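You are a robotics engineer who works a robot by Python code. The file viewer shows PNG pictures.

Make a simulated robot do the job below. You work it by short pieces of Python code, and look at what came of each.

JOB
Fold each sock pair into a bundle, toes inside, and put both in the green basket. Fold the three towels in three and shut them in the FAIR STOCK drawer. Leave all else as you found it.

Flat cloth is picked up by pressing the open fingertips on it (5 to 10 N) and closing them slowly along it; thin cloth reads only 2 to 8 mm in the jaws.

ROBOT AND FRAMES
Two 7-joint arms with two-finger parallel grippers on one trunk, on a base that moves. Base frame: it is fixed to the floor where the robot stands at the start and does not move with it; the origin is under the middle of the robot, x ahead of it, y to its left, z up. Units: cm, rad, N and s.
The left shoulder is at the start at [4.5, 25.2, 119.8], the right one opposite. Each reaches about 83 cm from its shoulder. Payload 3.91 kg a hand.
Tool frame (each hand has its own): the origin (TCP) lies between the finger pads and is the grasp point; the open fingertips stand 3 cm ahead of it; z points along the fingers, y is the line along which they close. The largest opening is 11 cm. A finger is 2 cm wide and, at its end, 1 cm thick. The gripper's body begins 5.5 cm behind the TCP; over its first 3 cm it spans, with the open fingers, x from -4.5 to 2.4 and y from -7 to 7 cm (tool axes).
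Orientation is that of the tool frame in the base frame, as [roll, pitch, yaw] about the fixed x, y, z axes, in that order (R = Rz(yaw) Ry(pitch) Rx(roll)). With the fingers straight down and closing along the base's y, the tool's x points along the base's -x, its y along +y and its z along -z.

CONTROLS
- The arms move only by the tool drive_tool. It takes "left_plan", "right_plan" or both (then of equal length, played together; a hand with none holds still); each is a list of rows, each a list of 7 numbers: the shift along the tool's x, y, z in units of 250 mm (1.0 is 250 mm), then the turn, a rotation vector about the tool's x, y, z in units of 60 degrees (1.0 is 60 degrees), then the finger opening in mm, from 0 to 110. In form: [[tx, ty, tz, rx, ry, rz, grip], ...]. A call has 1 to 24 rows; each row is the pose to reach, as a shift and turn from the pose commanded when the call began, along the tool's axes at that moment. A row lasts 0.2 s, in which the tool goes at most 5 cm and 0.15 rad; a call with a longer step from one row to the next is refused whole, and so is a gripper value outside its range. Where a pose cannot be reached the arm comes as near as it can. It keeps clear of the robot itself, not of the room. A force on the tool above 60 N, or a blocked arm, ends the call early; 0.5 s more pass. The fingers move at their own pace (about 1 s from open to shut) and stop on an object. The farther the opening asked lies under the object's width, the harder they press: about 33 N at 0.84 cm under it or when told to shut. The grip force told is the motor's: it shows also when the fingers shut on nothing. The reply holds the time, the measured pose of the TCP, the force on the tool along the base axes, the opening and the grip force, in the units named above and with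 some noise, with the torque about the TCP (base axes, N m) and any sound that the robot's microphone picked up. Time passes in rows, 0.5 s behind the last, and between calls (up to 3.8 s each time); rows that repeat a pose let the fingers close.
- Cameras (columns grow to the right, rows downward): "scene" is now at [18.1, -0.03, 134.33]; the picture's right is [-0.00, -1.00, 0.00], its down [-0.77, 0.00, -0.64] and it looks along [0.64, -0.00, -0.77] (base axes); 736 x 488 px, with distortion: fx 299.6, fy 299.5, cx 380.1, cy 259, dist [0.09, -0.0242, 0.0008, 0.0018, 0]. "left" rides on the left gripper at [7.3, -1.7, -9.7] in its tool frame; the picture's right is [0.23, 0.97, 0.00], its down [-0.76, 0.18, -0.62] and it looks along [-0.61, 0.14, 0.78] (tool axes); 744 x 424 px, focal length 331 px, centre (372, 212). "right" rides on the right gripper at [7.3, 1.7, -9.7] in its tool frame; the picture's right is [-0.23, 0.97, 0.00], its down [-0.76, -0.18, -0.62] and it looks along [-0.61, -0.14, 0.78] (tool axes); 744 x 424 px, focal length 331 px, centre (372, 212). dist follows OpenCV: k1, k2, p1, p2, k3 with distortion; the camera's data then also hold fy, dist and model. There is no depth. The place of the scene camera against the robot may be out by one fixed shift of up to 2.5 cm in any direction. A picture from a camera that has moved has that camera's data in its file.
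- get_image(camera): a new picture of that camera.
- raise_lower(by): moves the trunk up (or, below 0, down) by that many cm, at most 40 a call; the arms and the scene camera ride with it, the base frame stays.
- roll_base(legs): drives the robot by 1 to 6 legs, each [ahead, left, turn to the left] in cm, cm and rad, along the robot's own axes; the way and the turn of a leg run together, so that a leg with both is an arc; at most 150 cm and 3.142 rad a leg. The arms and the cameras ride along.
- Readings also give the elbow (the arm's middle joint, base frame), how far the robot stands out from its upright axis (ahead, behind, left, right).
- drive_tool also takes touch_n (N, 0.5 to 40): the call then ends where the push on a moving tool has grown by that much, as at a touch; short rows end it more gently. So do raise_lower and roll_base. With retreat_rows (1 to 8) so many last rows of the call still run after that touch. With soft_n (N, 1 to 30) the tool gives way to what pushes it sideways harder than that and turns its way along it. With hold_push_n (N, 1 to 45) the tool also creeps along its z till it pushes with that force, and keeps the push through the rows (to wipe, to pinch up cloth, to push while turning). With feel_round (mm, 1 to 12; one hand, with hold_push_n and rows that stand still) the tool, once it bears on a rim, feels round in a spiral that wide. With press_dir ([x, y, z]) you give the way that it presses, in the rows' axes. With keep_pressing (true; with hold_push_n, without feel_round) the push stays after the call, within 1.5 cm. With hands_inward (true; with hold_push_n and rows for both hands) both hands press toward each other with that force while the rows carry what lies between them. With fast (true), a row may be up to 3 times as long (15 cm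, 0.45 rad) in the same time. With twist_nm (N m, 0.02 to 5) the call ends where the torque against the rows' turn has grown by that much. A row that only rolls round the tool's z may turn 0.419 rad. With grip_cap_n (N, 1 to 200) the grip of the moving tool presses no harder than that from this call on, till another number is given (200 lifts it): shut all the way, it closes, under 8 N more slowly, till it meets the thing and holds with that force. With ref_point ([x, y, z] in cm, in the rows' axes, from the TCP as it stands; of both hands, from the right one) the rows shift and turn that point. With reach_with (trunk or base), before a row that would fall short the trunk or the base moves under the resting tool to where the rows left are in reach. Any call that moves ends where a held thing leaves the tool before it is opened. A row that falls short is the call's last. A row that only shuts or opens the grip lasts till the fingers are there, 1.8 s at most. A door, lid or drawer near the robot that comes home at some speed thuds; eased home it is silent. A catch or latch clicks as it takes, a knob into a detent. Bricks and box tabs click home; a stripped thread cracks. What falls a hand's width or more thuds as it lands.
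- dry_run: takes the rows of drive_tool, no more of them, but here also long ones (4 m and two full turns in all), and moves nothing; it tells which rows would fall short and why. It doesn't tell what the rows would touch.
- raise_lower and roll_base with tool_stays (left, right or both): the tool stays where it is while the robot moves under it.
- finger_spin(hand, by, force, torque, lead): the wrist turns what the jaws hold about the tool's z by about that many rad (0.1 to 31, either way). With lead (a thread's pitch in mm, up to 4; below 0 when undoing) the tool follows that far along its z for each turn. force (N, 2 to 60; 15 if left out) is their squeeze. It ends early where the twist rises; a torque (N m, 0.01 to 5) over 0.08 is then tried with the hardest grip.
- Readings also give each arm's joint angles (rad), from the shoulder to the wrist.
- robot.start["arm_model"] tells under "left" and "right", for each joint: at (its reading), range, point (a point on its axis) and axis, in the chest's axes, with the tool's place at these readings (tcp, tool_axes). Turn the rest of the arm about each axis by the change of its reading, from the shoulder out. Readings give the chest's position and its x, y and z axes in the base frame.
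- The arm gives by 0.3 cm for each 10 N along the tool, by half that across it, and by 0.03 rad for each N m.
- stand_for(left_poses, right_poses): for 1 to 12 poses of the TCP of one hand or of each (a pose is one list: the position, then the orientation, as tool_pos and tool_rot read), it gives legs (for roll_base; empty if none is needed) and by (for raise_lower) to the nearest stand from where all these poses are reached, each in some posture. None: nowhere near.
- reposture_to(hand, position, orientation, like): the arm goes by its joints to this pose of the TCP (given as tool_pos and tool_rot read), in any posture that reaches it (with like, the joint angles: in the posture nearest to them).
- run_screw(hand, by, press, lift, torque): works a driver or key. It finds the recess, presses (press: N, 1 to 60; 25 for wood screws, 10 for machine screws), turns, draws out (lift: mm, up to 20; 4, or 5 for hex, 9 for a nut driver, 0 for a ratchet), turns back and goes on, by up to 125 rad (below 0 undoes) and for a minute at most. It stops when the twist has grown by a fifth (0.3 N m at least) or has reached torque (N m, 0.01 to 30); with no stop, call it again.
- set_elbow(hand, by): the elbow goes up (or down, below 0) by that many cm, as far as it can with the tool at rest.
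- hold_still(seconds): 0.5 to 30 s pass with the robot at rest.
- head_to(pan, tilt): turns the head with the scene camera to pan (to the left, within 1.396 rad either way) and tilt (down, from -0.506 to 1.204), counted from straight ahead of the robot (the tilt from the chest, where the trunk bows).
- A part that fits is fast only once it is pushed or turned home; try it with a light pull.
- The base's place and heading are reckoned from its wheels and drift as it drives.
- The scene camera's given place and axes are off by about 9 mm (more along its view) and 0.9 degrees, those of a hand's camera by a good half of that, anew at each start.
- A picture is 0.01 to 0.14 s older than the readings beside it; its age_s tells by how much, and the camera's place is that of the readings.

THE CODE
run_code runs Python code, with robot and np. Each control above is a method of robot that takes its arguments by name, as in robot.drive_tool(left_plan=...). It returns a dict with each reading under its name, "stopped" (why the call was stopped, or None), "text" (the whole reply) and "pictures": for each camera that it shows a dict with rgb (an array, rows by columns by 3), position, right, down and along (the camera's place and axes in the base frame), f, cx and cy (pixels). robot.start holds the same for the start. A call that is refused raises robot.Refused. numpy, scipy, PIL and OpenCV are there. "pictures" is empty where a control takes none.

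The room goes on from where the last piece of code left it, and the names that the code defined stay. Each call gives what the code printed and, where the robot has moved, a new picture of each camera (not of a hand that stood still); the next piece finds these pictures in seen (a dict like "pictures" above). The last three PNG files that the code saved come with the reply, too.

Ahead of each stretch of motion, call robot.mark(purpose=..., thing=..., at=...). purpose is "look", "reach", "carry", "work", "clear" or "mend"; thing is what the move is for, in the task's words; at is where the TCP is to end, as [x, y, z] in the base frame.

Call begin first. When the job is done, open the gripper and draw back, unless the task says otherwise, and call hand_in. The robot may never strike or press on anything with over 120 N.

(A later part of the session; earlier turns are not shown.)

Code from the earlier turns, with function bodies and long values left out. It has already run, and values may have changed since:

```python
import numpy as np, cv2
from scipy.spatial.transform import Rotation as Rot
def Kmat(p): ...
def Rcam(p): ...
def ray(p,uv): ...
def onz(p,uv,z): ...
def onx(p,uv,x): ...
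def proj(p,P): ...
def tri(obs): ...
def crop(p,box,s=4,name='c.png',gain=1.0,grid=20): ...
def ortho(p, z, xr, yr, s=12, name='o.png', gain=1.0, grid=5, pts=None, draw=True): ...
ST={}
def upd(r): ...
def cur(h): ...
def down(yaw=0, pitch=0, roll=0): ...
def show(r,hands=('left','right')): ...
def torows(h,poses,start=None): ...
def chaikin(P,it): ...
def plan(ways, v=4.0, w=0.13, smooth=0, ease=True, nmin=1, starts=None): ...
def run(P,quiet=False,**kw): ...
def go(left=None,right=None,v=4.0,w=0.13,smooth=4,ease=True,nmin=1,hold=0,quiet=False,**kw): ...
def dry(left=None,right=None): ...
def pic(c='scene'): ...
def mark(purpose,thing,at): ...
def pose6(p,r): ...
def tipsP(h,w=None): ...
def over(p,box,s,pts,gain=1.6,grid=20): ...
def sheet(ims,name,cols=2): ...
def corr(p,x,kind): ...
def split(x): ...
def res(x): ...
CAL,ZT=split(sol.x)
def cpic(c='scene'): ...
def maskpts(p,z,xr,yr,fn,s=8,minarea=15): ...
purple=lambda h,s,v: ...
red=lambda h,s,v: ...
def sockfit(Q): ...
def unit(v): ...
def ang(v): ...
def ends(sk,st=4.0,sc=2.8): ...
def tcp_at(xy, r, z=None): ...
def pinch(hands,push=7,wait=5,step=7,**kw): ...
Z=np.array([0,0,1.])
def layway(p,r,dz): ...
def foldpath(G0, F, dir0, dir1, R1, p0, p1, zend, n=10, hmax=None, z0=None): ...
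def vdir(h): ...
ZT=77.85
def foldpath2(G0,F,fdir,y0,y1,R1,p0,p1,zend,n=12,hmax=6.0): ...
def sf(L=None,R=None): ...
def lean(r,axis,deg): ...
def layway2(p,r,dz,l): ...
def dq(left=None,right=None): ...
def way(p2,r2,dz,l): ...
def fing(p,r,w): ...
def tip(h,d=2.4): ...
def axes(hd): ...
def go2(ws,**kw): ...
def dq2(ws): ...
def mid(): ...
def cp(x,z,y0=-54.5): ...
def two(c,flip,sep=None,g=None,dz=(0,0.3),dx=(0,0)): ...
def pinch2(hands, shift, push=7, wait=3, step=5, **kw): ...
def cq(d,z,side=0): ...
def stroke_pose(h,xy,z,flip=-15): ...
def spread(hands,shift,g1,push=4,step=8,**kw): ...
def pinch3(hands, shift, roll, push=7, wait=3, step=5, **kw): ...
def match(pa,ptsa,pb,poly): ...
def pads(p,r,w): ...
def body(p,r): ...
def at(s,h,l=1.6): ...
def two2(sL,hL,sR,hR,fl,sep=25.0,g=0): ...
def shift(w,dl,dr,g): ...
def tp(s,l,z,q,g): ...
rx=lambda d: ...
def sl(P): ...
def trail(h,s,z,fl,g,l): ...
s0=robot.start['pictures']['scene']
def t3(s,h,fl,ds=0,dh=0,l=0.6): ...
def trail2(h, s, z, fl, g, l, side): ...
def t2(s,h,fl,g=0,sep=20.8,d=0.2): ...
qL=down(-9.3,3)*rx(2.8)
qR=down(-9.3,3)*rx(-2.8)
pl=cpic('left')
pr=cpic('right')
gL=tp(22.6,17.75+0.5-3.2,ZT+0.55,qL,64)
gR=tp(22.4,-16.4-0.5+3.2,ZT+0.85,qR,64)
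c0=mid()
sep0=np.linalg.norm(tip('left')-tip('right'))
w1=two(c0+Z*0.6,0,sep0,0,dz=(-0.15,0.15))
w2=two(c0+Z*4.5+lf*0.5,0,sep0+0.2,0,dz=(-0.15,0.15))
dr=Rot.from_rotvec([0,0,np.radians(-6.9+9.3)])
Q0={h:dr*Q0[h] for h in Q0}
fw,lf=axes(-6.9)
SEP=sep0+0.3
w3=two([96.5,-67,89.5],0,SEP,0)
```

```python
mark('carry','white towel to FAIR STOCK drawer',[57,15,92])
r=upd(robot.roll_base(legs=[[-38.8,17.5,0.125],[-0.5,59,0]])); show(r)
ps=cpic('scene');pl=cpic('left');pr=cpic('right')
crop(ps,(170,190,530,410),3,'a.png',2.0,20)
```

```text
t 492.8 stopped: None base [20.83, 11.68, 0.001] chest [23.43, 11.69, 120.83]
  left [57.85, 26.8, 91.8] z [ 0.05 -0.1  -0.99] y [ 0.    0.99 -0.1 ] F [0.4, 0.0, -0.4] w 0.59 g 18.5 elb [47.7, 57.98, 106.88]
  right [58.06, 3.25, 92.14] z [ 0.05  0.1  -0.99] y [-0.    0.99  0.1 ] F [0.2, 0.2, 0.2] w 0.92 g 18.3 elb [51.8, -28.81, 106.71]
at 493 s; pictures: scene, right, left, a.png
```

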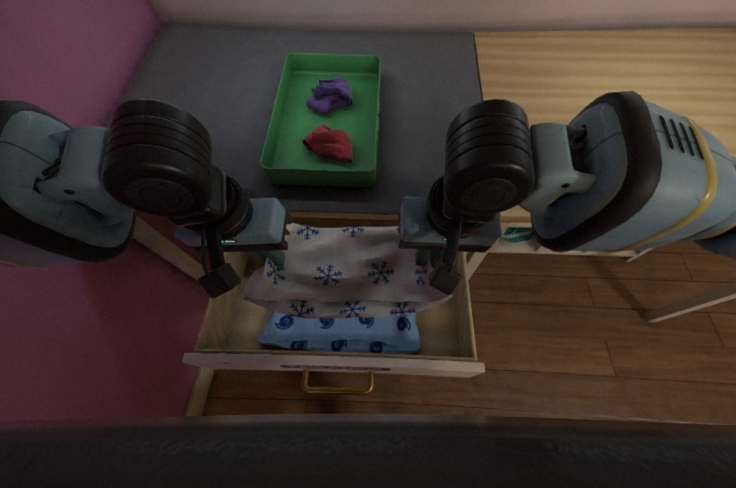

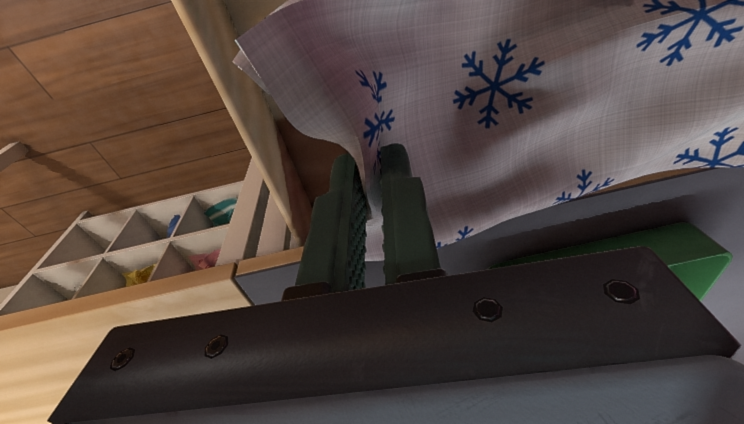

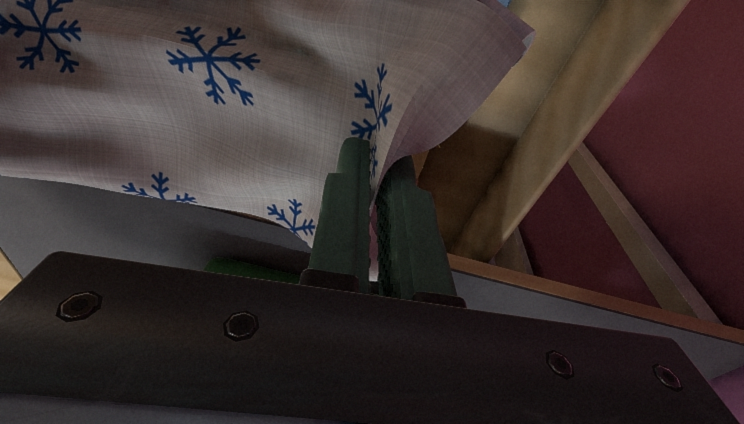

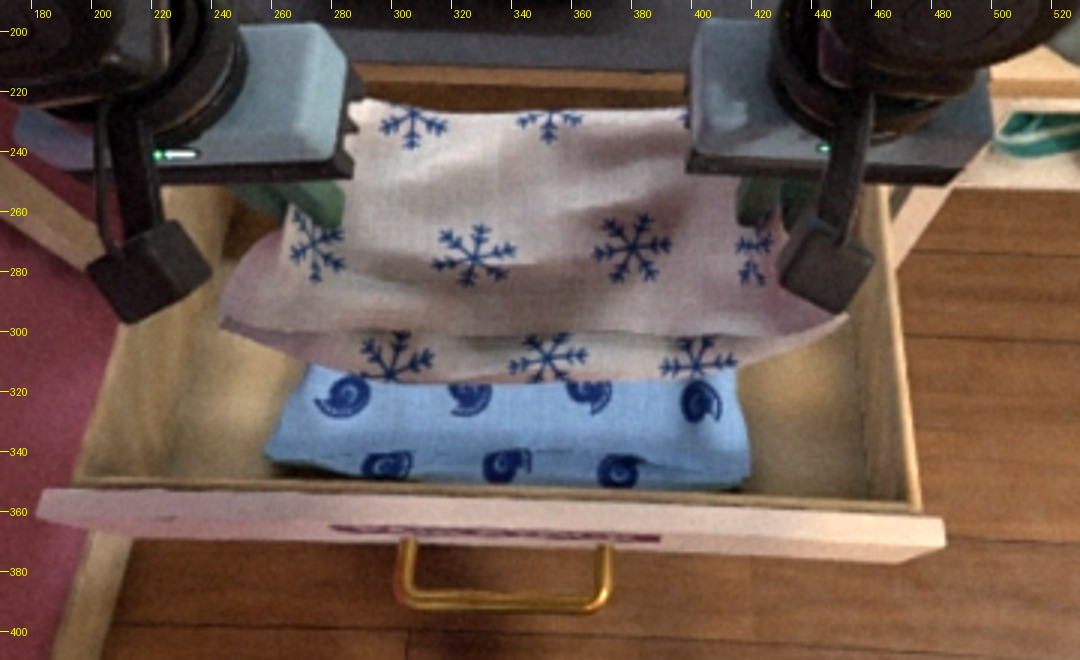

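```python
fi=onz(ps,[(196,348),(473,355)],74.3); print('front inner',fi.round(1),'blue',onz(ps,[(258,342),(419,349)],66.8).round(1),'edge',onz(ps,[(300,211),(390,213)],ZT).round(1))
hd=np.degrees(np.arctan2(-(fi[0,0]-fi[1,0]),fi[0,1]-fi[1,1])); print(hd)
yc=fi[:,1].mean(); xc=fi[:,0].mean()+11.0
dr=Rot.from_rotvec([0,0,np.radians(hd)]); Q0={'left':dr*cur('left')[1],'right':dr*cur('right')[1]}; fw,lf=axes(hd)
ws=[two([xc+0.2,yc-0.6,80],2,SEP,0),two([xc,yc,72],4,SEP,0),two([xc,yc,68.8],4,SEP+0.7,0)]
print(xc,yc,dq2(ws))
mark('carry','white towel into FAIR STOCK drawer',[xc,yc,71])
r=go2(ws,v=3.0)
ps=cpic('scene');crop(ps,(170,190,530,410),3,'a.png',2.0,20)
```

```text
front inner [[47.7 43.2 74.3]
 [46.6 -6.2 74.3]] blue [[50.  35.5 66.8]
 [48.6  2.4 66.8]] edge [[74.9 27.5 77.8]
 [74.6  8.5 77.8]]
-1.305826244675316
58.12138314587861 18.490643408193637 OK
t 495.0 stopped: None base [20.83, 11.7, 0.001] chest [23.44, 11.74, 120.84]
  left [58.41, 30.64, 71.2] z [-0.01 -0.1  -0.99] y [ 0.02  0.99 -0.1 ] F [0.5, 0.2, 0.0] w 0.59 g 18.8 elb [43.2, 57.2, 100.5]
  right [57.85, 6.39, 71.45] z [-0.01  0.1  -0.99] y [0.03 0.99 0.1 ] F [-0.2, 0.6, 0.5] w 0.92 g 18.4 elb [48.2, -23.7, 98.08]
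  | left joints allow a turn about the tool's z of: [4.538, -2.967] | right joints allow a turn about the tool's z of: [2.443, -4.712]
at 495 s; pictures: scene, right, left, a.png
```

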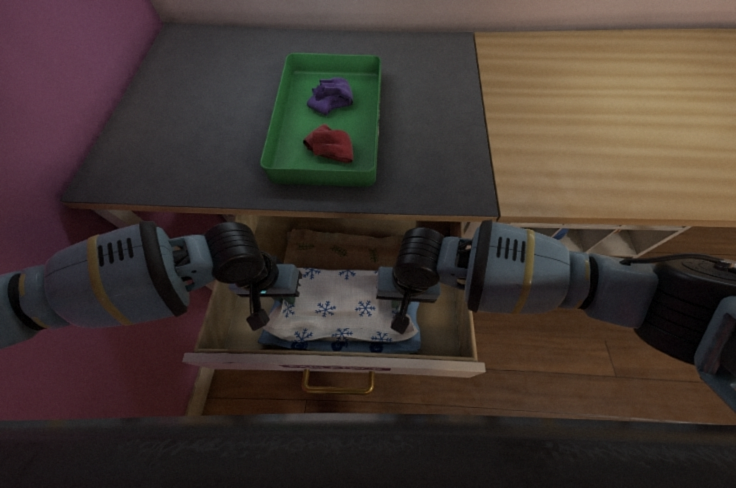

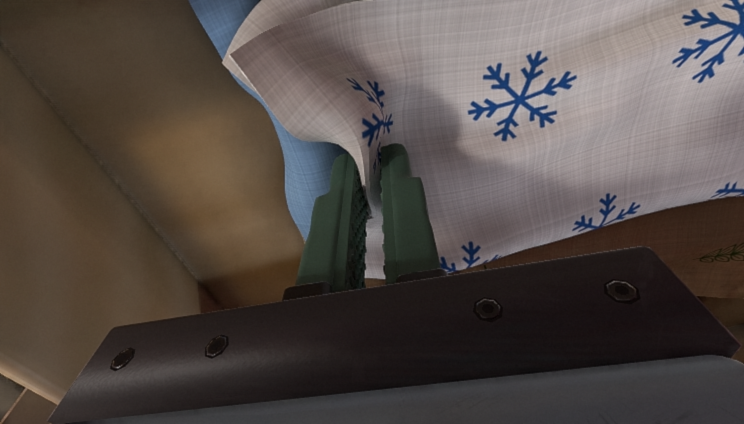

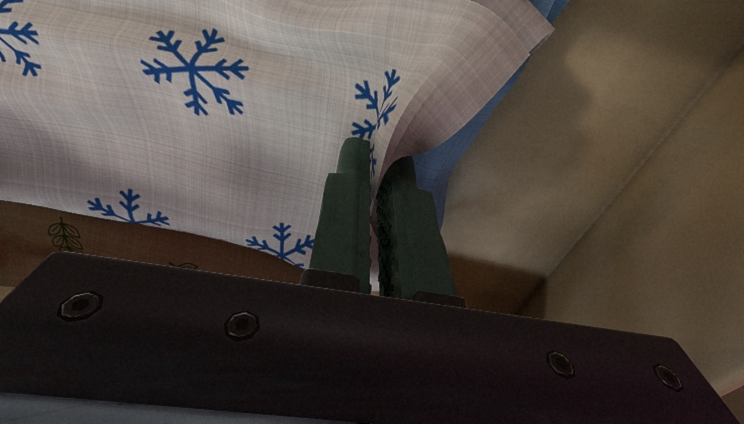

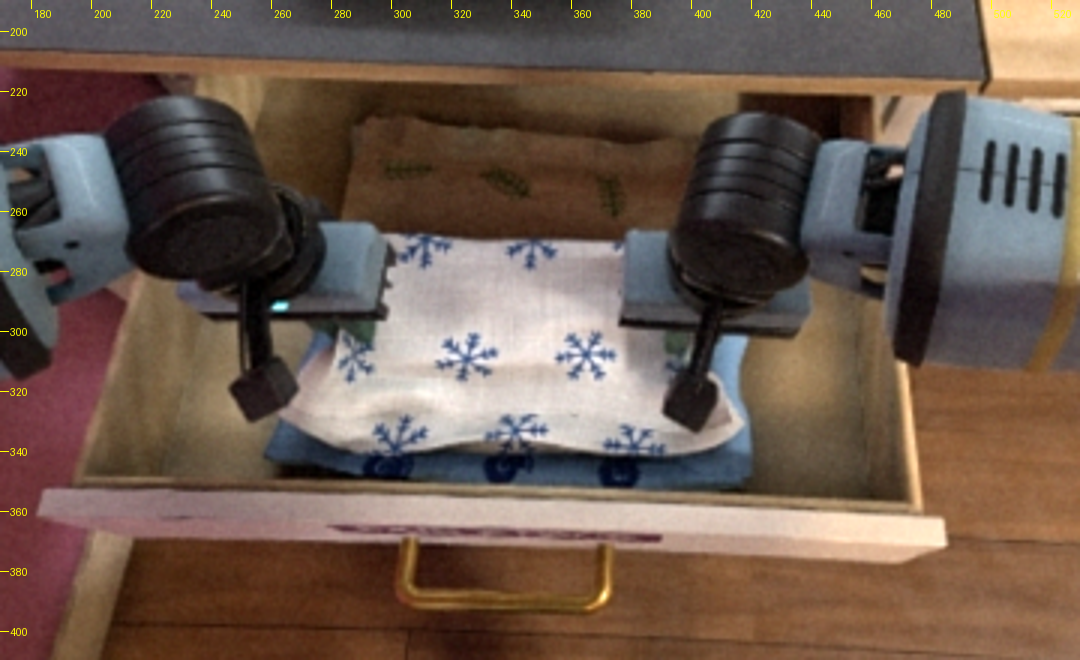

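```python
mark('clear','white towel',mid())
P={}
for h,s in(('left',1),('right',-1)):
    p,r=cur(h); sh=lf*s*3.4
    P[h]=[(p+sh*g/62-Z*0.4*g/62,r,float(g)) for g in np.linspace(14,62,6)]
r=run(P,grip_cap_n=200)
```

```text
t 496.8 stopped: None base [20.83, 11.7, 0.001] chest [23.44, 11.74, 120.84]
  left [58.45, 34.03, 70.81] z [-0.02 -0.1  -0.99] y [ 0.02  0.99 -0.1 ] F [0.3, 0.0, 0.1] w 6.16 g 0.1 elb [41.99, 58.99, 101.39]
  right [57.75, 3.0, 71.06] z [-0.01  0.1  -0.99] y [0.03 0.99 0.1 ] F [-0.4, 0.1, 0.2] w 6.22 g 0.0 elb [47.12, -26.61, 98.5]
  | left joints allow a turn about the tool's z of: [4.363, -2.967] | right joints allow a turn about the tool's z of: [2.618, -4.712]
at 497 s; pictures: scene, right, left
```

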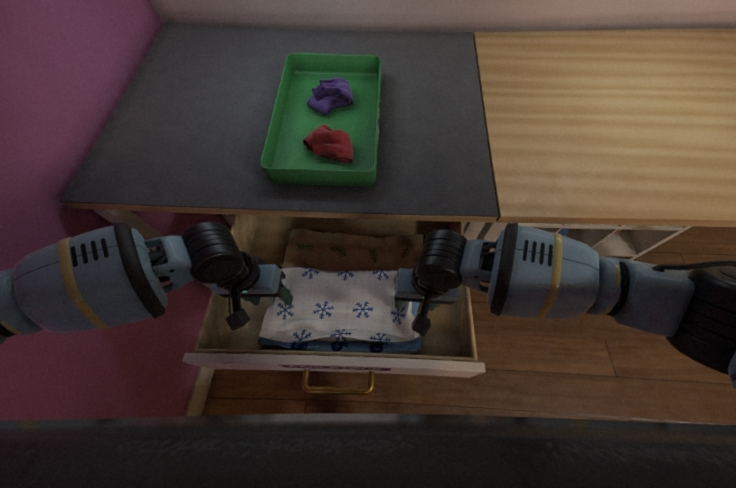

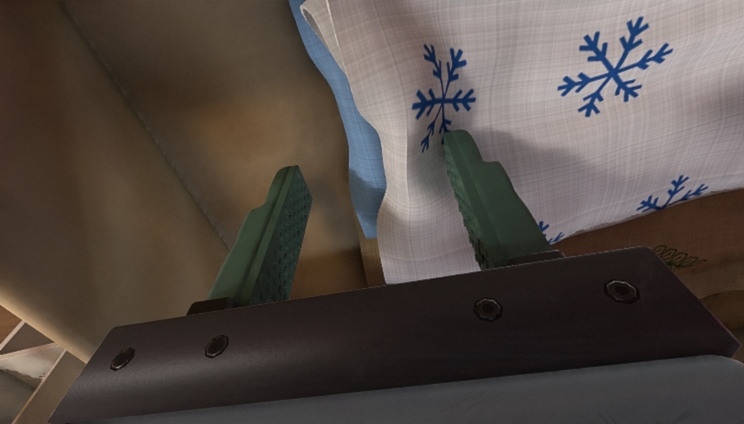

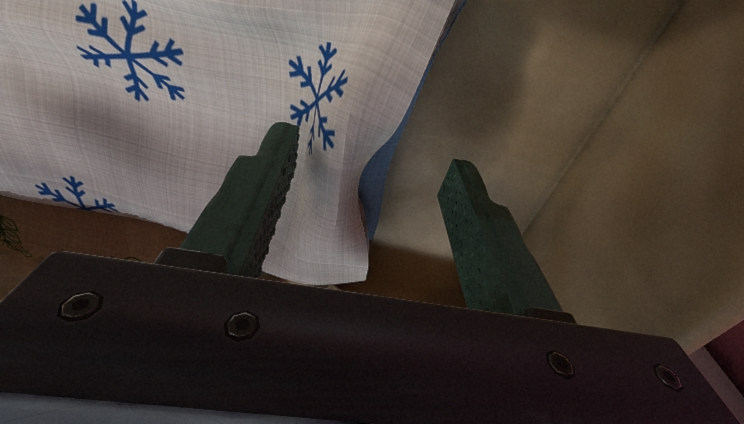

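```python
L=cur('left');R=cur('right')
wl=[(L[0]+[0,0.3,5],L[1],62),(L[0]+[-2,1.5,11],L[1],50),(np.array([50,36,85.]),down(-25,0),35)]
wr=[(R[0]+[0,-0.3,5],R[1],62),(R[0]+[-2,-4,13],R[1],62),(np.array([52,-14,92.]),down(0,12),62)]
print(dq(wl,wr))
mark('clear','white towel',(wl[-1][0]+wr[-1][0])/2)
r=go(left=wl,right=wr)
ps=cpic('scene');pl=cpic('left')
crop(ps,(190,200,490,400),4,'a.png',1.9,20)
```

```text
right: row 3 (row 3: joint 4 at its end (1 is at the shoulder); short by 1.1 cm and 0.017 rad; the last pose is in reach with the trunk moved by 5.0 cm
t 499.1 stopped: None base [20.83, 11.71, 0.001] chest [23.41, 11.73, 120.88]
  left [50.04, 36.07, 84.96] z [-0.  0. -1.] y [0.42 0.91 0.  ] F [0.4, -0.1, 0.0] w 3.64 g 0.1 elb [39.5, 64.8, 108.3]
  right [52.57, -13.21, 91.51] z [ 0.18  0.   -0.98] y [-0.  1.  0.] F [-0.2, 0.2, 0.3] w 6.22 g 0.0 elb [39.29, -42.52, 111.5]
  | right hand out of reach, approached as far as the arm can: row 9 (row 9: joint 4 at its end (1 is at the shoulder); short by 1.0 cm and 0.017 rad) | left joints allow a turn about the tool's z of: [4.014, -2.269] | right joints allow a turn about the tool's z of: [1.745, -4.538]
at 499 s; pictures: scene, right, left, a.png
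```

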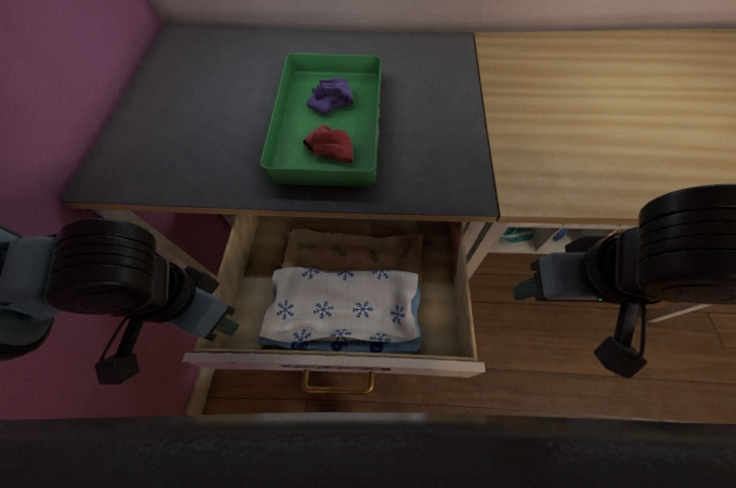

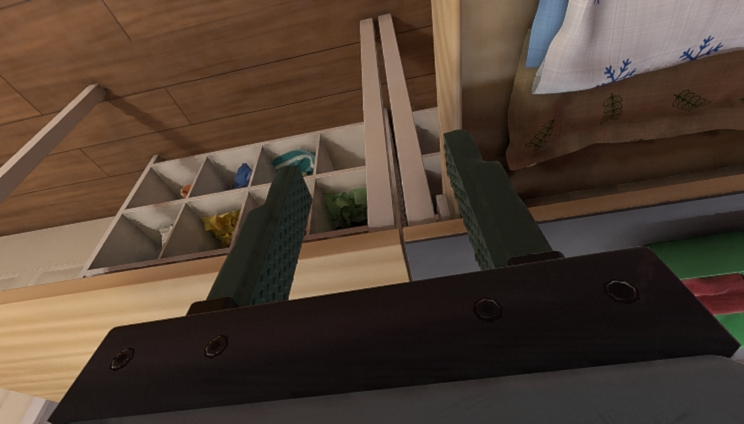

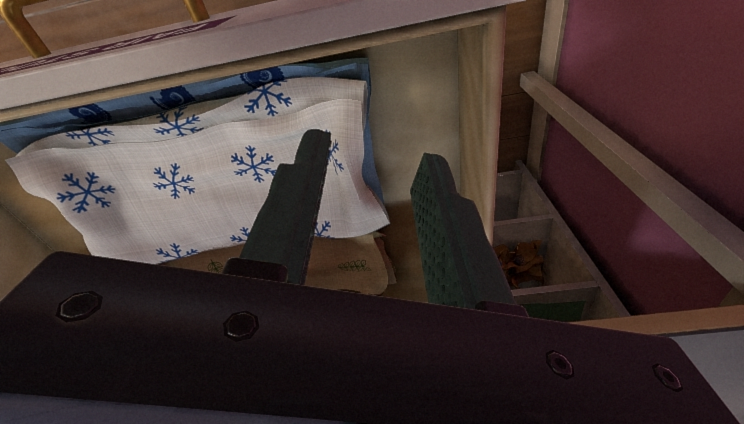

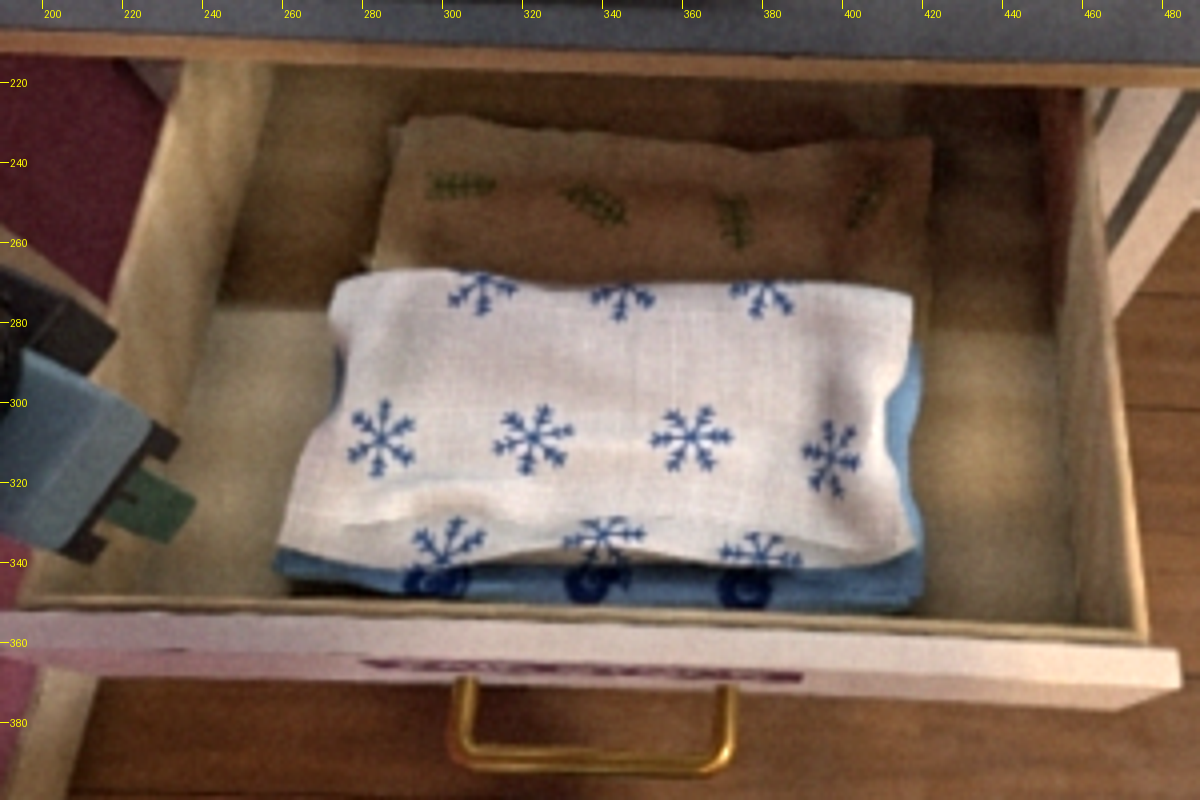

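```python
for a,b in [((323,309),(252,163)),((362.5,308.5),(173,180)),((397,314),(86,192)),((302,336),(268,95)),((340,332),(178,125)),((345,271),(243,238)),((272,277),(390,222))]:
    print(tri([(ps,a),(pl,b)]))
print('panel top',onz(ps,[(185,353),(484,362),(183,361),(485,371)],75.3).round(1))
print('handle',onz(ps,[(307,390),(369,392)],67).round(1))
pr=cpic('right')
print('white corner',tri([(ps,(417,273)),(pr,(532,93))]))
```

```text
(array([56.79, 23.01, 66.35]), [0.20685743760110828, 0.20685743760112732])
(array([57.03, 14.35, 66.16]), [0.16565949788207204, 0.16565949788205997])
(array([55.52,  6.87, 67.91]), [0.011315107885719315, 0.01131510788572027])
(array([51.06, 26.95, 66.07]), [0.175148434774706, 0.17514843477470332])
(array([51.61, 18.84, 67.22]), [0.21094377667546071, 0.210943776675465])
(array([65.3 , 18.47, 67.22]), [0.4571590596305936, 0.4571590596305963])
(array([63.77, 34.68, 69.11]), [0.4127697730406191, 0.412769773040621])
panel top [[46.7 44.3 75.3]
 [45.3 -7.6 75.3]
 [45.4 44.2 75.3]
 [43.8 -7.5 75.3]]
handle [[40.9 24.5 67. ]
 [40.6 12.5 67. ]]
white corner (array([64.94,  2.18, 68.3 ]), [0.02132408040353334, 0.021324080403510713])
at 499 s; pictures: none, as the robot has not moved
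```

```python
fw,lf=axes(-1.5); P0=np.array([44.6,19.0,71.9])
def pushpose(d,pit,dz=0,g=20):
    q=down(-1.5,pit); return (P0+fw*d+Z*dz-q.apply([-1,0,3]),q,g)
w_in=[(np.array([44.5,26,84.]),down(-12,0),25),pushpose(-1.3,0,6.5),pushpose(-1.0,0)]
w_push=[pushpose(1,2),pushpose(10,18),pushpose(20,38),pushpose(27.5,45)]
print(dq(w_in+w_push+[pushpose(32,45)]))
```

```text
OK
at 499 s; pictures: scene
```

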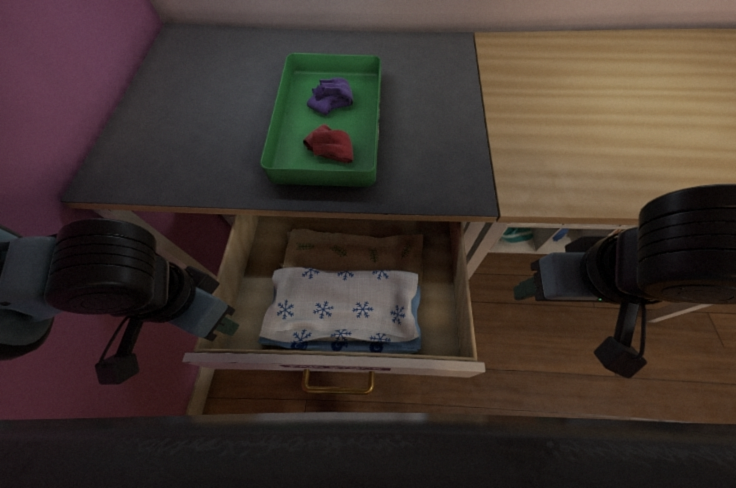

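```python
mark('reach','FAIR STOCK drawer front',w_in[-1][0])
r=go(left=w_in,v=3,smooth=2)
```

```text
t 501.6 stopped: None base [20.83, 11.7, 0.001] chest [23.44, 11.74, 120.83]
  left [42.62, 19.07, 74.87] z [ 0. -0. -1.] y [ 0.03  1.   -0.  ] F [0.5, 0.2, 0.0] w 1.93 g 0.1 elb [42.39, 50.0, 94.59]
  | left joints allow a turn about the tool's z of: [5.411, -2.269]
at 502 s; pictures: scene, left
```

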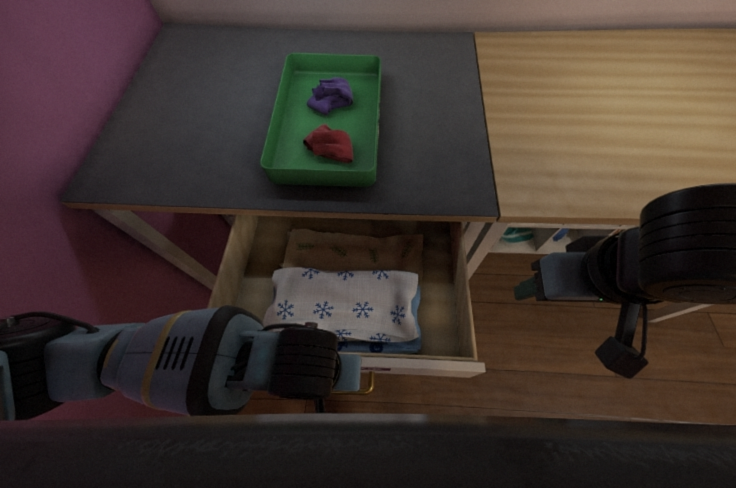

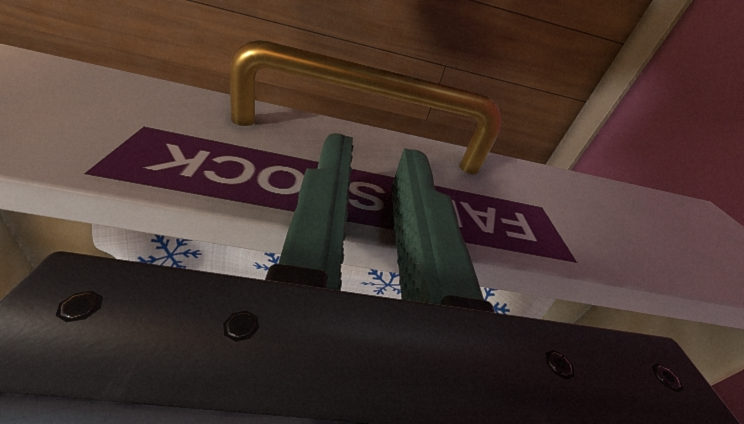

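```python
mark('work','FAIR STOCK drawer',pushpose(27.5,45)[0])
r=go(left=w_push,v=2.0,smooth=2)
```

```text
t 504.9 stopped: None base [20.83, 11.7, 0.001] chest [23.43, 11.75, 120.81]
  left [68.95, 18.35, 73.26] z [ 0.7  -0.02 -0.71] y [0.03 1.   0.  ] F [-6.0, 0.0, -2.7] w 1.96 g 0.8 elb [47.6, 46.6, 97.19]
  | left joints allow a turn about the tool's z of: [5.411, -2.443]
at 505 s; pictures: scene, left
```

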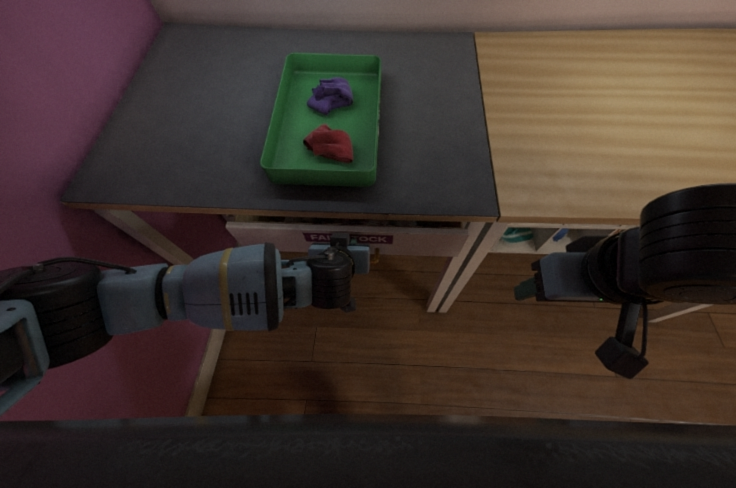

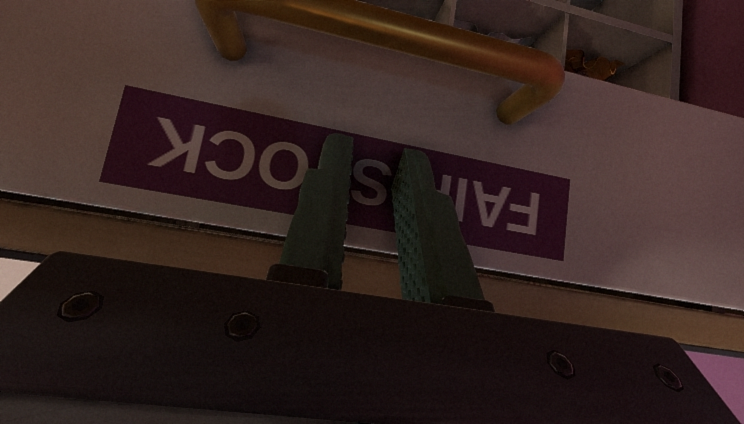

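```python
p0,q0=cur('left')
mark('work','FAIR STOCK drawer',p0+fw*3.3)
r=run({'left':[(p0+fw*d,q0,20.) for d in np.arange(0.4,5.7,0.35)]},touch_n=9)
print(r['text'][-400:]); print(cur('left')[0]-p0)
```

```text
t 507.8 stopped: stopped in row 12 (left hand): the force on the tool changed by as much as was asked; the commanded pose now lies on the row's line, as far along as the tool got base [20.84, 11.7, 0.001] chest [23.42, 11.74, 120.81]
  left [72.14, 18.22, 73.29] z [ 0.7  -0.02 -0.71] y [0.03 1.   0.  ] F [-3.1, 0.0, -1.4] w 1.93 g 0.0 elb [48.39, 45.61, 97.59]
  | left joints allow a turn about the tool's z of: [5.411, -2.443] | heard: thud | stopped in row 12 (left hand): the force on the tool changed by as much as was asked; the commanded pose now lies on the row's line, as far along as the tool got
 y, heading: [20.84, 11.7, 0.001]
stands out: [54.0, 28.0, 40.0, 61.0]
chest position: [23.42, 11.74, 120.81]
chest axes: [[0.9438, -0.001, -0.3304], [0.001, 1.0, 0.0], [0.3304, -0.0003, 0.9438]]
head pan, tilt: [0.002, 1.121]
heard: thud
stopped in row 12 (left hand): the force on the tool changed by as much as was asked; the commanded pose now lies on the row's line, as far along as the tool got
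[ 3.19 -0.13  0.03]
at 508 s; pictures: scene, left
```

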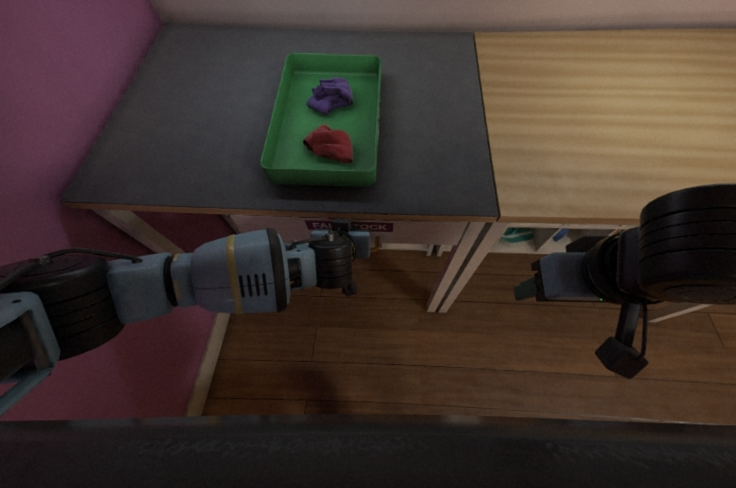

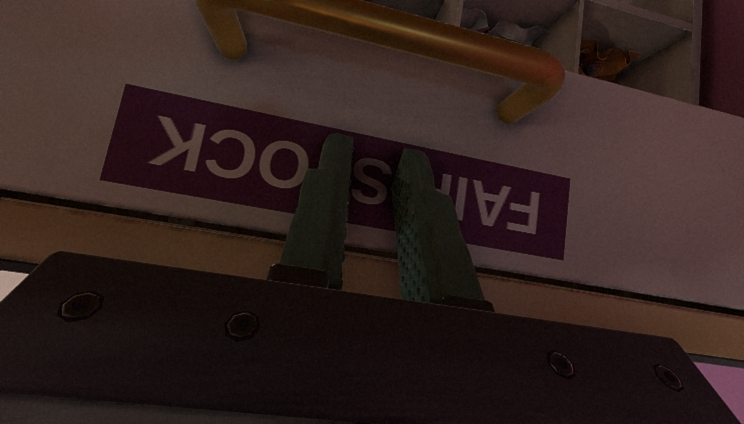

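```python
p0,q0=cur('left')
wl=[(p0-fw*4+Z*1.5,q0,25),(np.array([61,28,84.]),down(0,26),45),(np.array([56,37,90.]),down(0,12),62)]
print(dq(wl))
mark('clear','FAIR STOCK drawer',wl[-1][0])
r=go(left=wl)
ps=cpic('scene')
sheet([crop(ps,(200,190,520,290),4,'t.bmp',1.9,20),crop(ps,(250,45,400,195),6,'t.bmp',1.8,20)],'a.png',1)
```

```text
OK
t 510.0 stopped: None base [20.83, 11.7, 0.001] chest [23.46, 11.74, 120.8]
  left [55.88, 36.98, 89.92] z [ 0.22 -0.01 -0.98] y [ 0.    1.   -0.01] F [0.5, -0.1, 0.2] w 6.24 g 0.0 elb [39.81, 65.5, 110.59]
  | left joints allow a turn about the tool's z of: [4.538, -2.269]
at 510 s; pictures: scene, left, a.png
```

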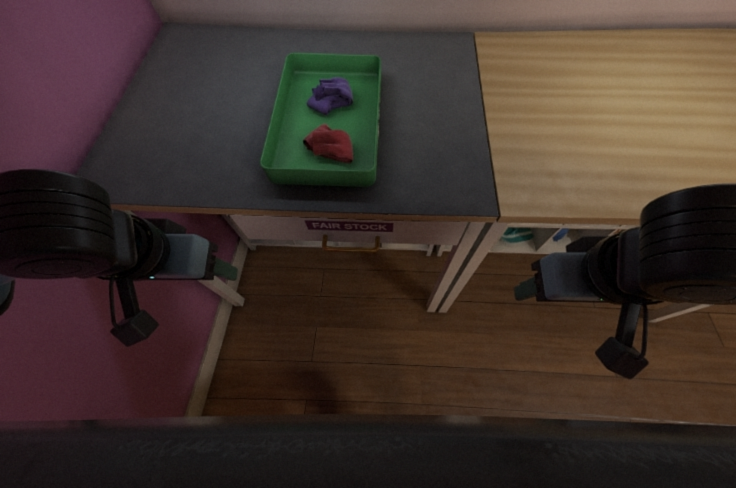

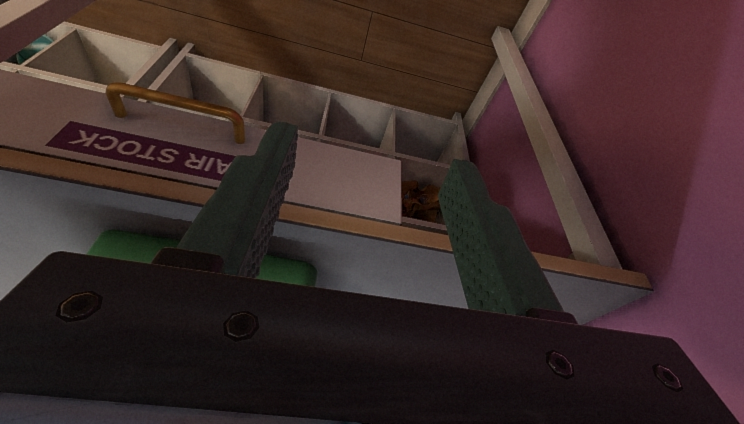

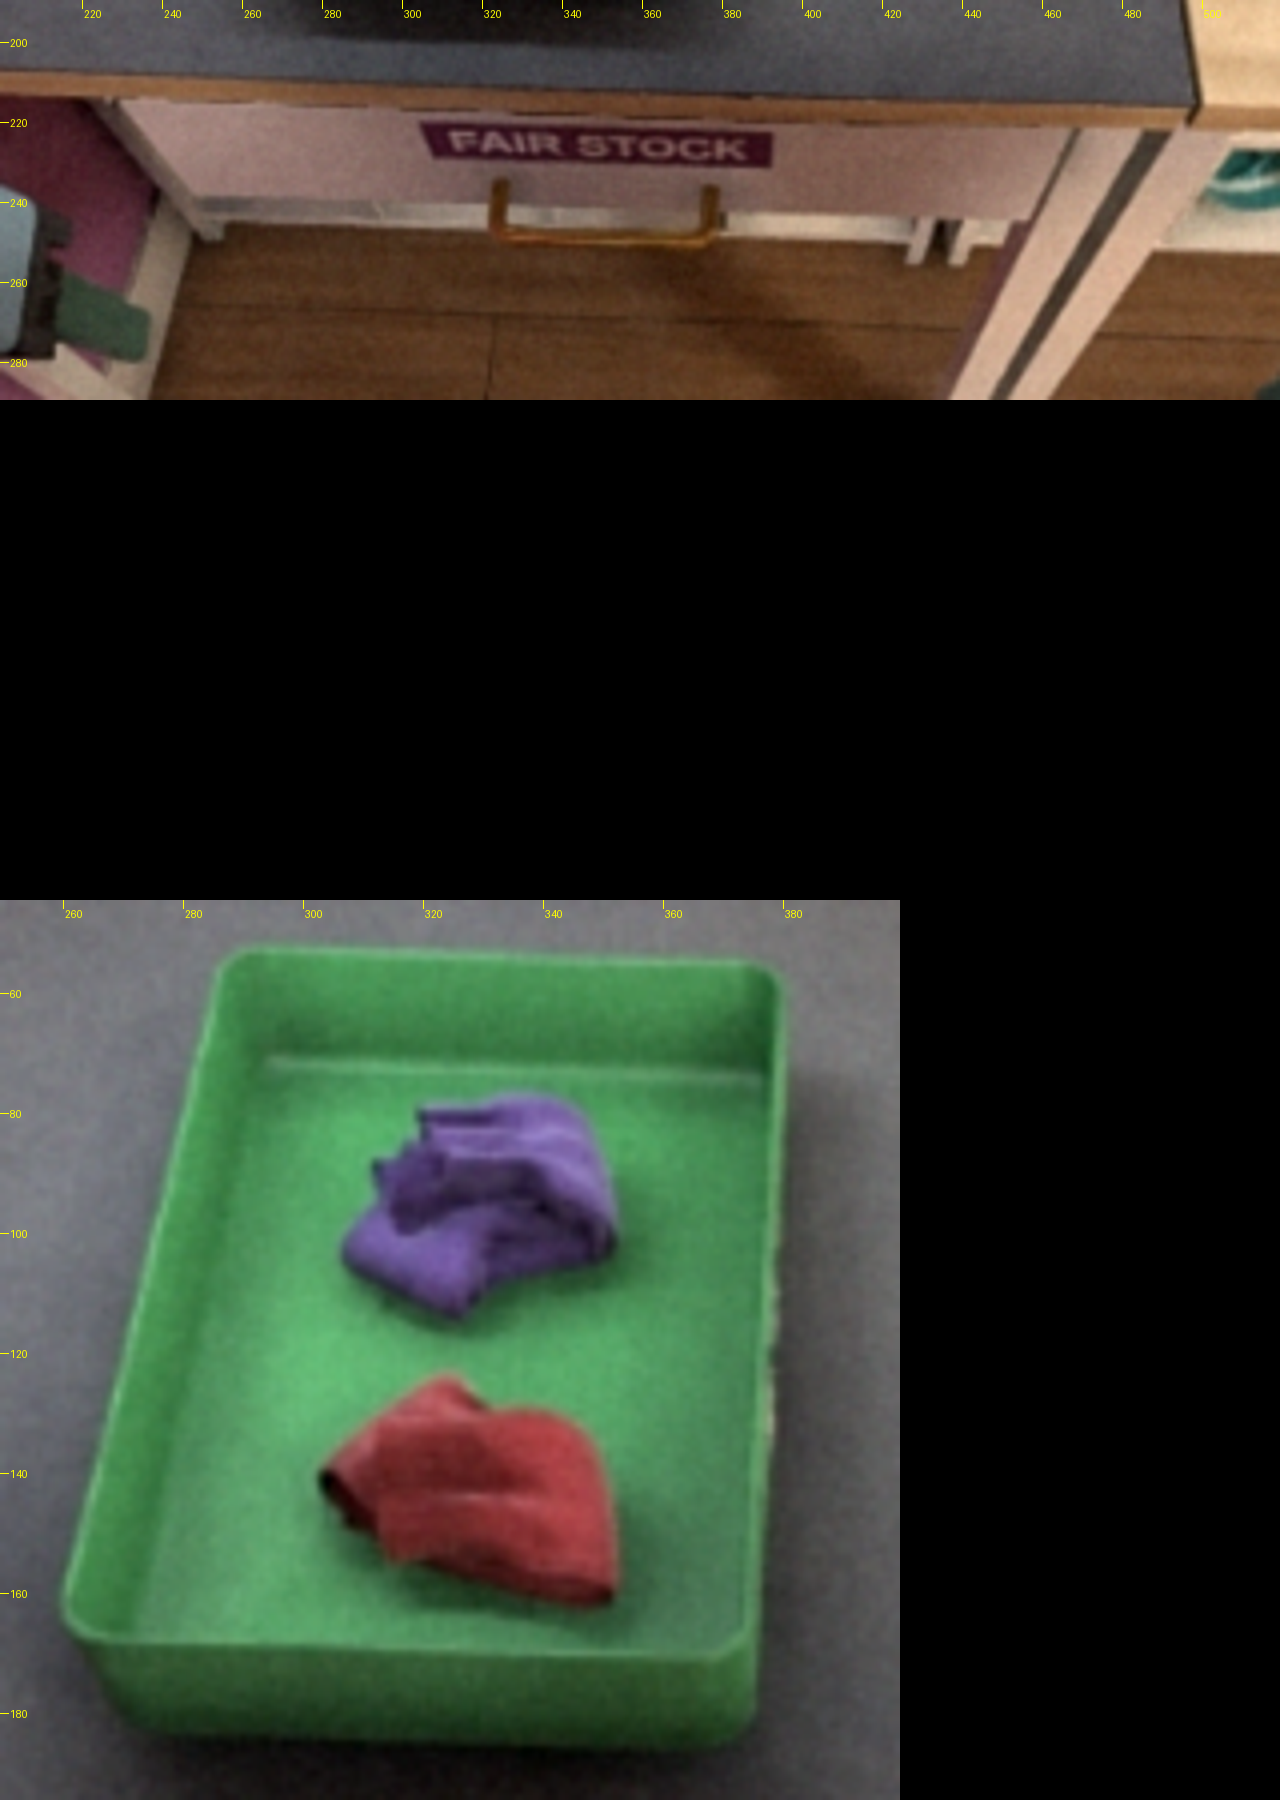

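```python
s0c=corr(s0,CAL['scene'],'scene') if 'scene' in CAL else s0
h1=onz(ps,[(351,249)],67)[0]; e1=onz(ps,[(351,212)],ZT)[0]
crop(s0c,(200,120,420,300),5,'a.png',1.6,10)
h0=onz(s0c,[(300,277)],67)[0]; e0=onz(s0c,[(300,241.5)],ZT)[0]
print('now',h1.round(1),e1.round(1),'start',h0.round(1),e0.round(1))
print('basket now',onz(ps,[(261,164),(374,168)],83.5).round(1),onz(ps,[(497,215)],ZT).round(1),'start',onz(s0c,[(219,209),(318,207)],83.5).round(1))
print(ST['left_width'],ST['right_width'])
```

```text
now [71.7 17.6 67. ] [74.8 16.8 77.8] start [68.3 20.3 67. ] [71.3 18.6 77.8]
basket now [[82.3 34.8 83.5]
 [81.6 11.9 83.5]] [[ 74.1 -13.7  77.8]] start [[76.6 37.7 83.5]
 [77.8 14.1 83.5]]
6.24 6.22
at 510 s; pictures: a.png
```

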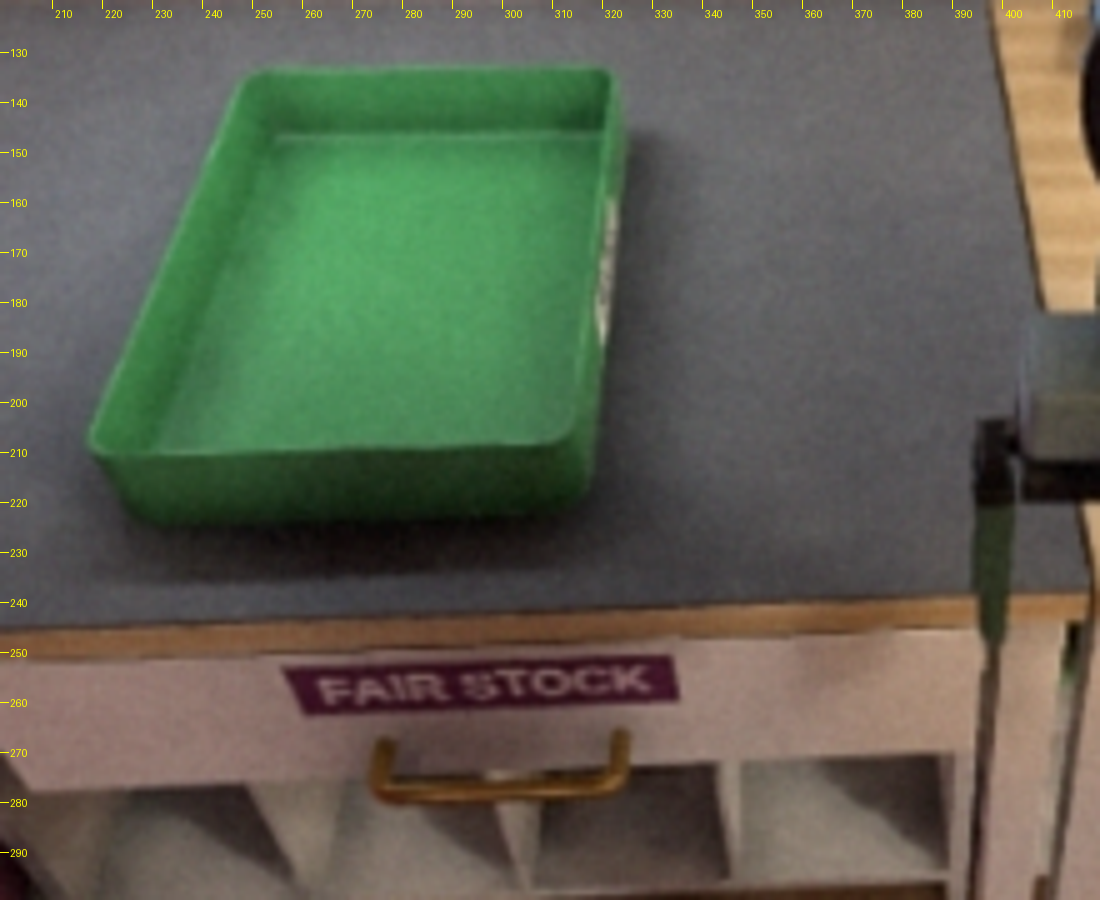

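Request:
hand_in()

```text
Handed in.
```

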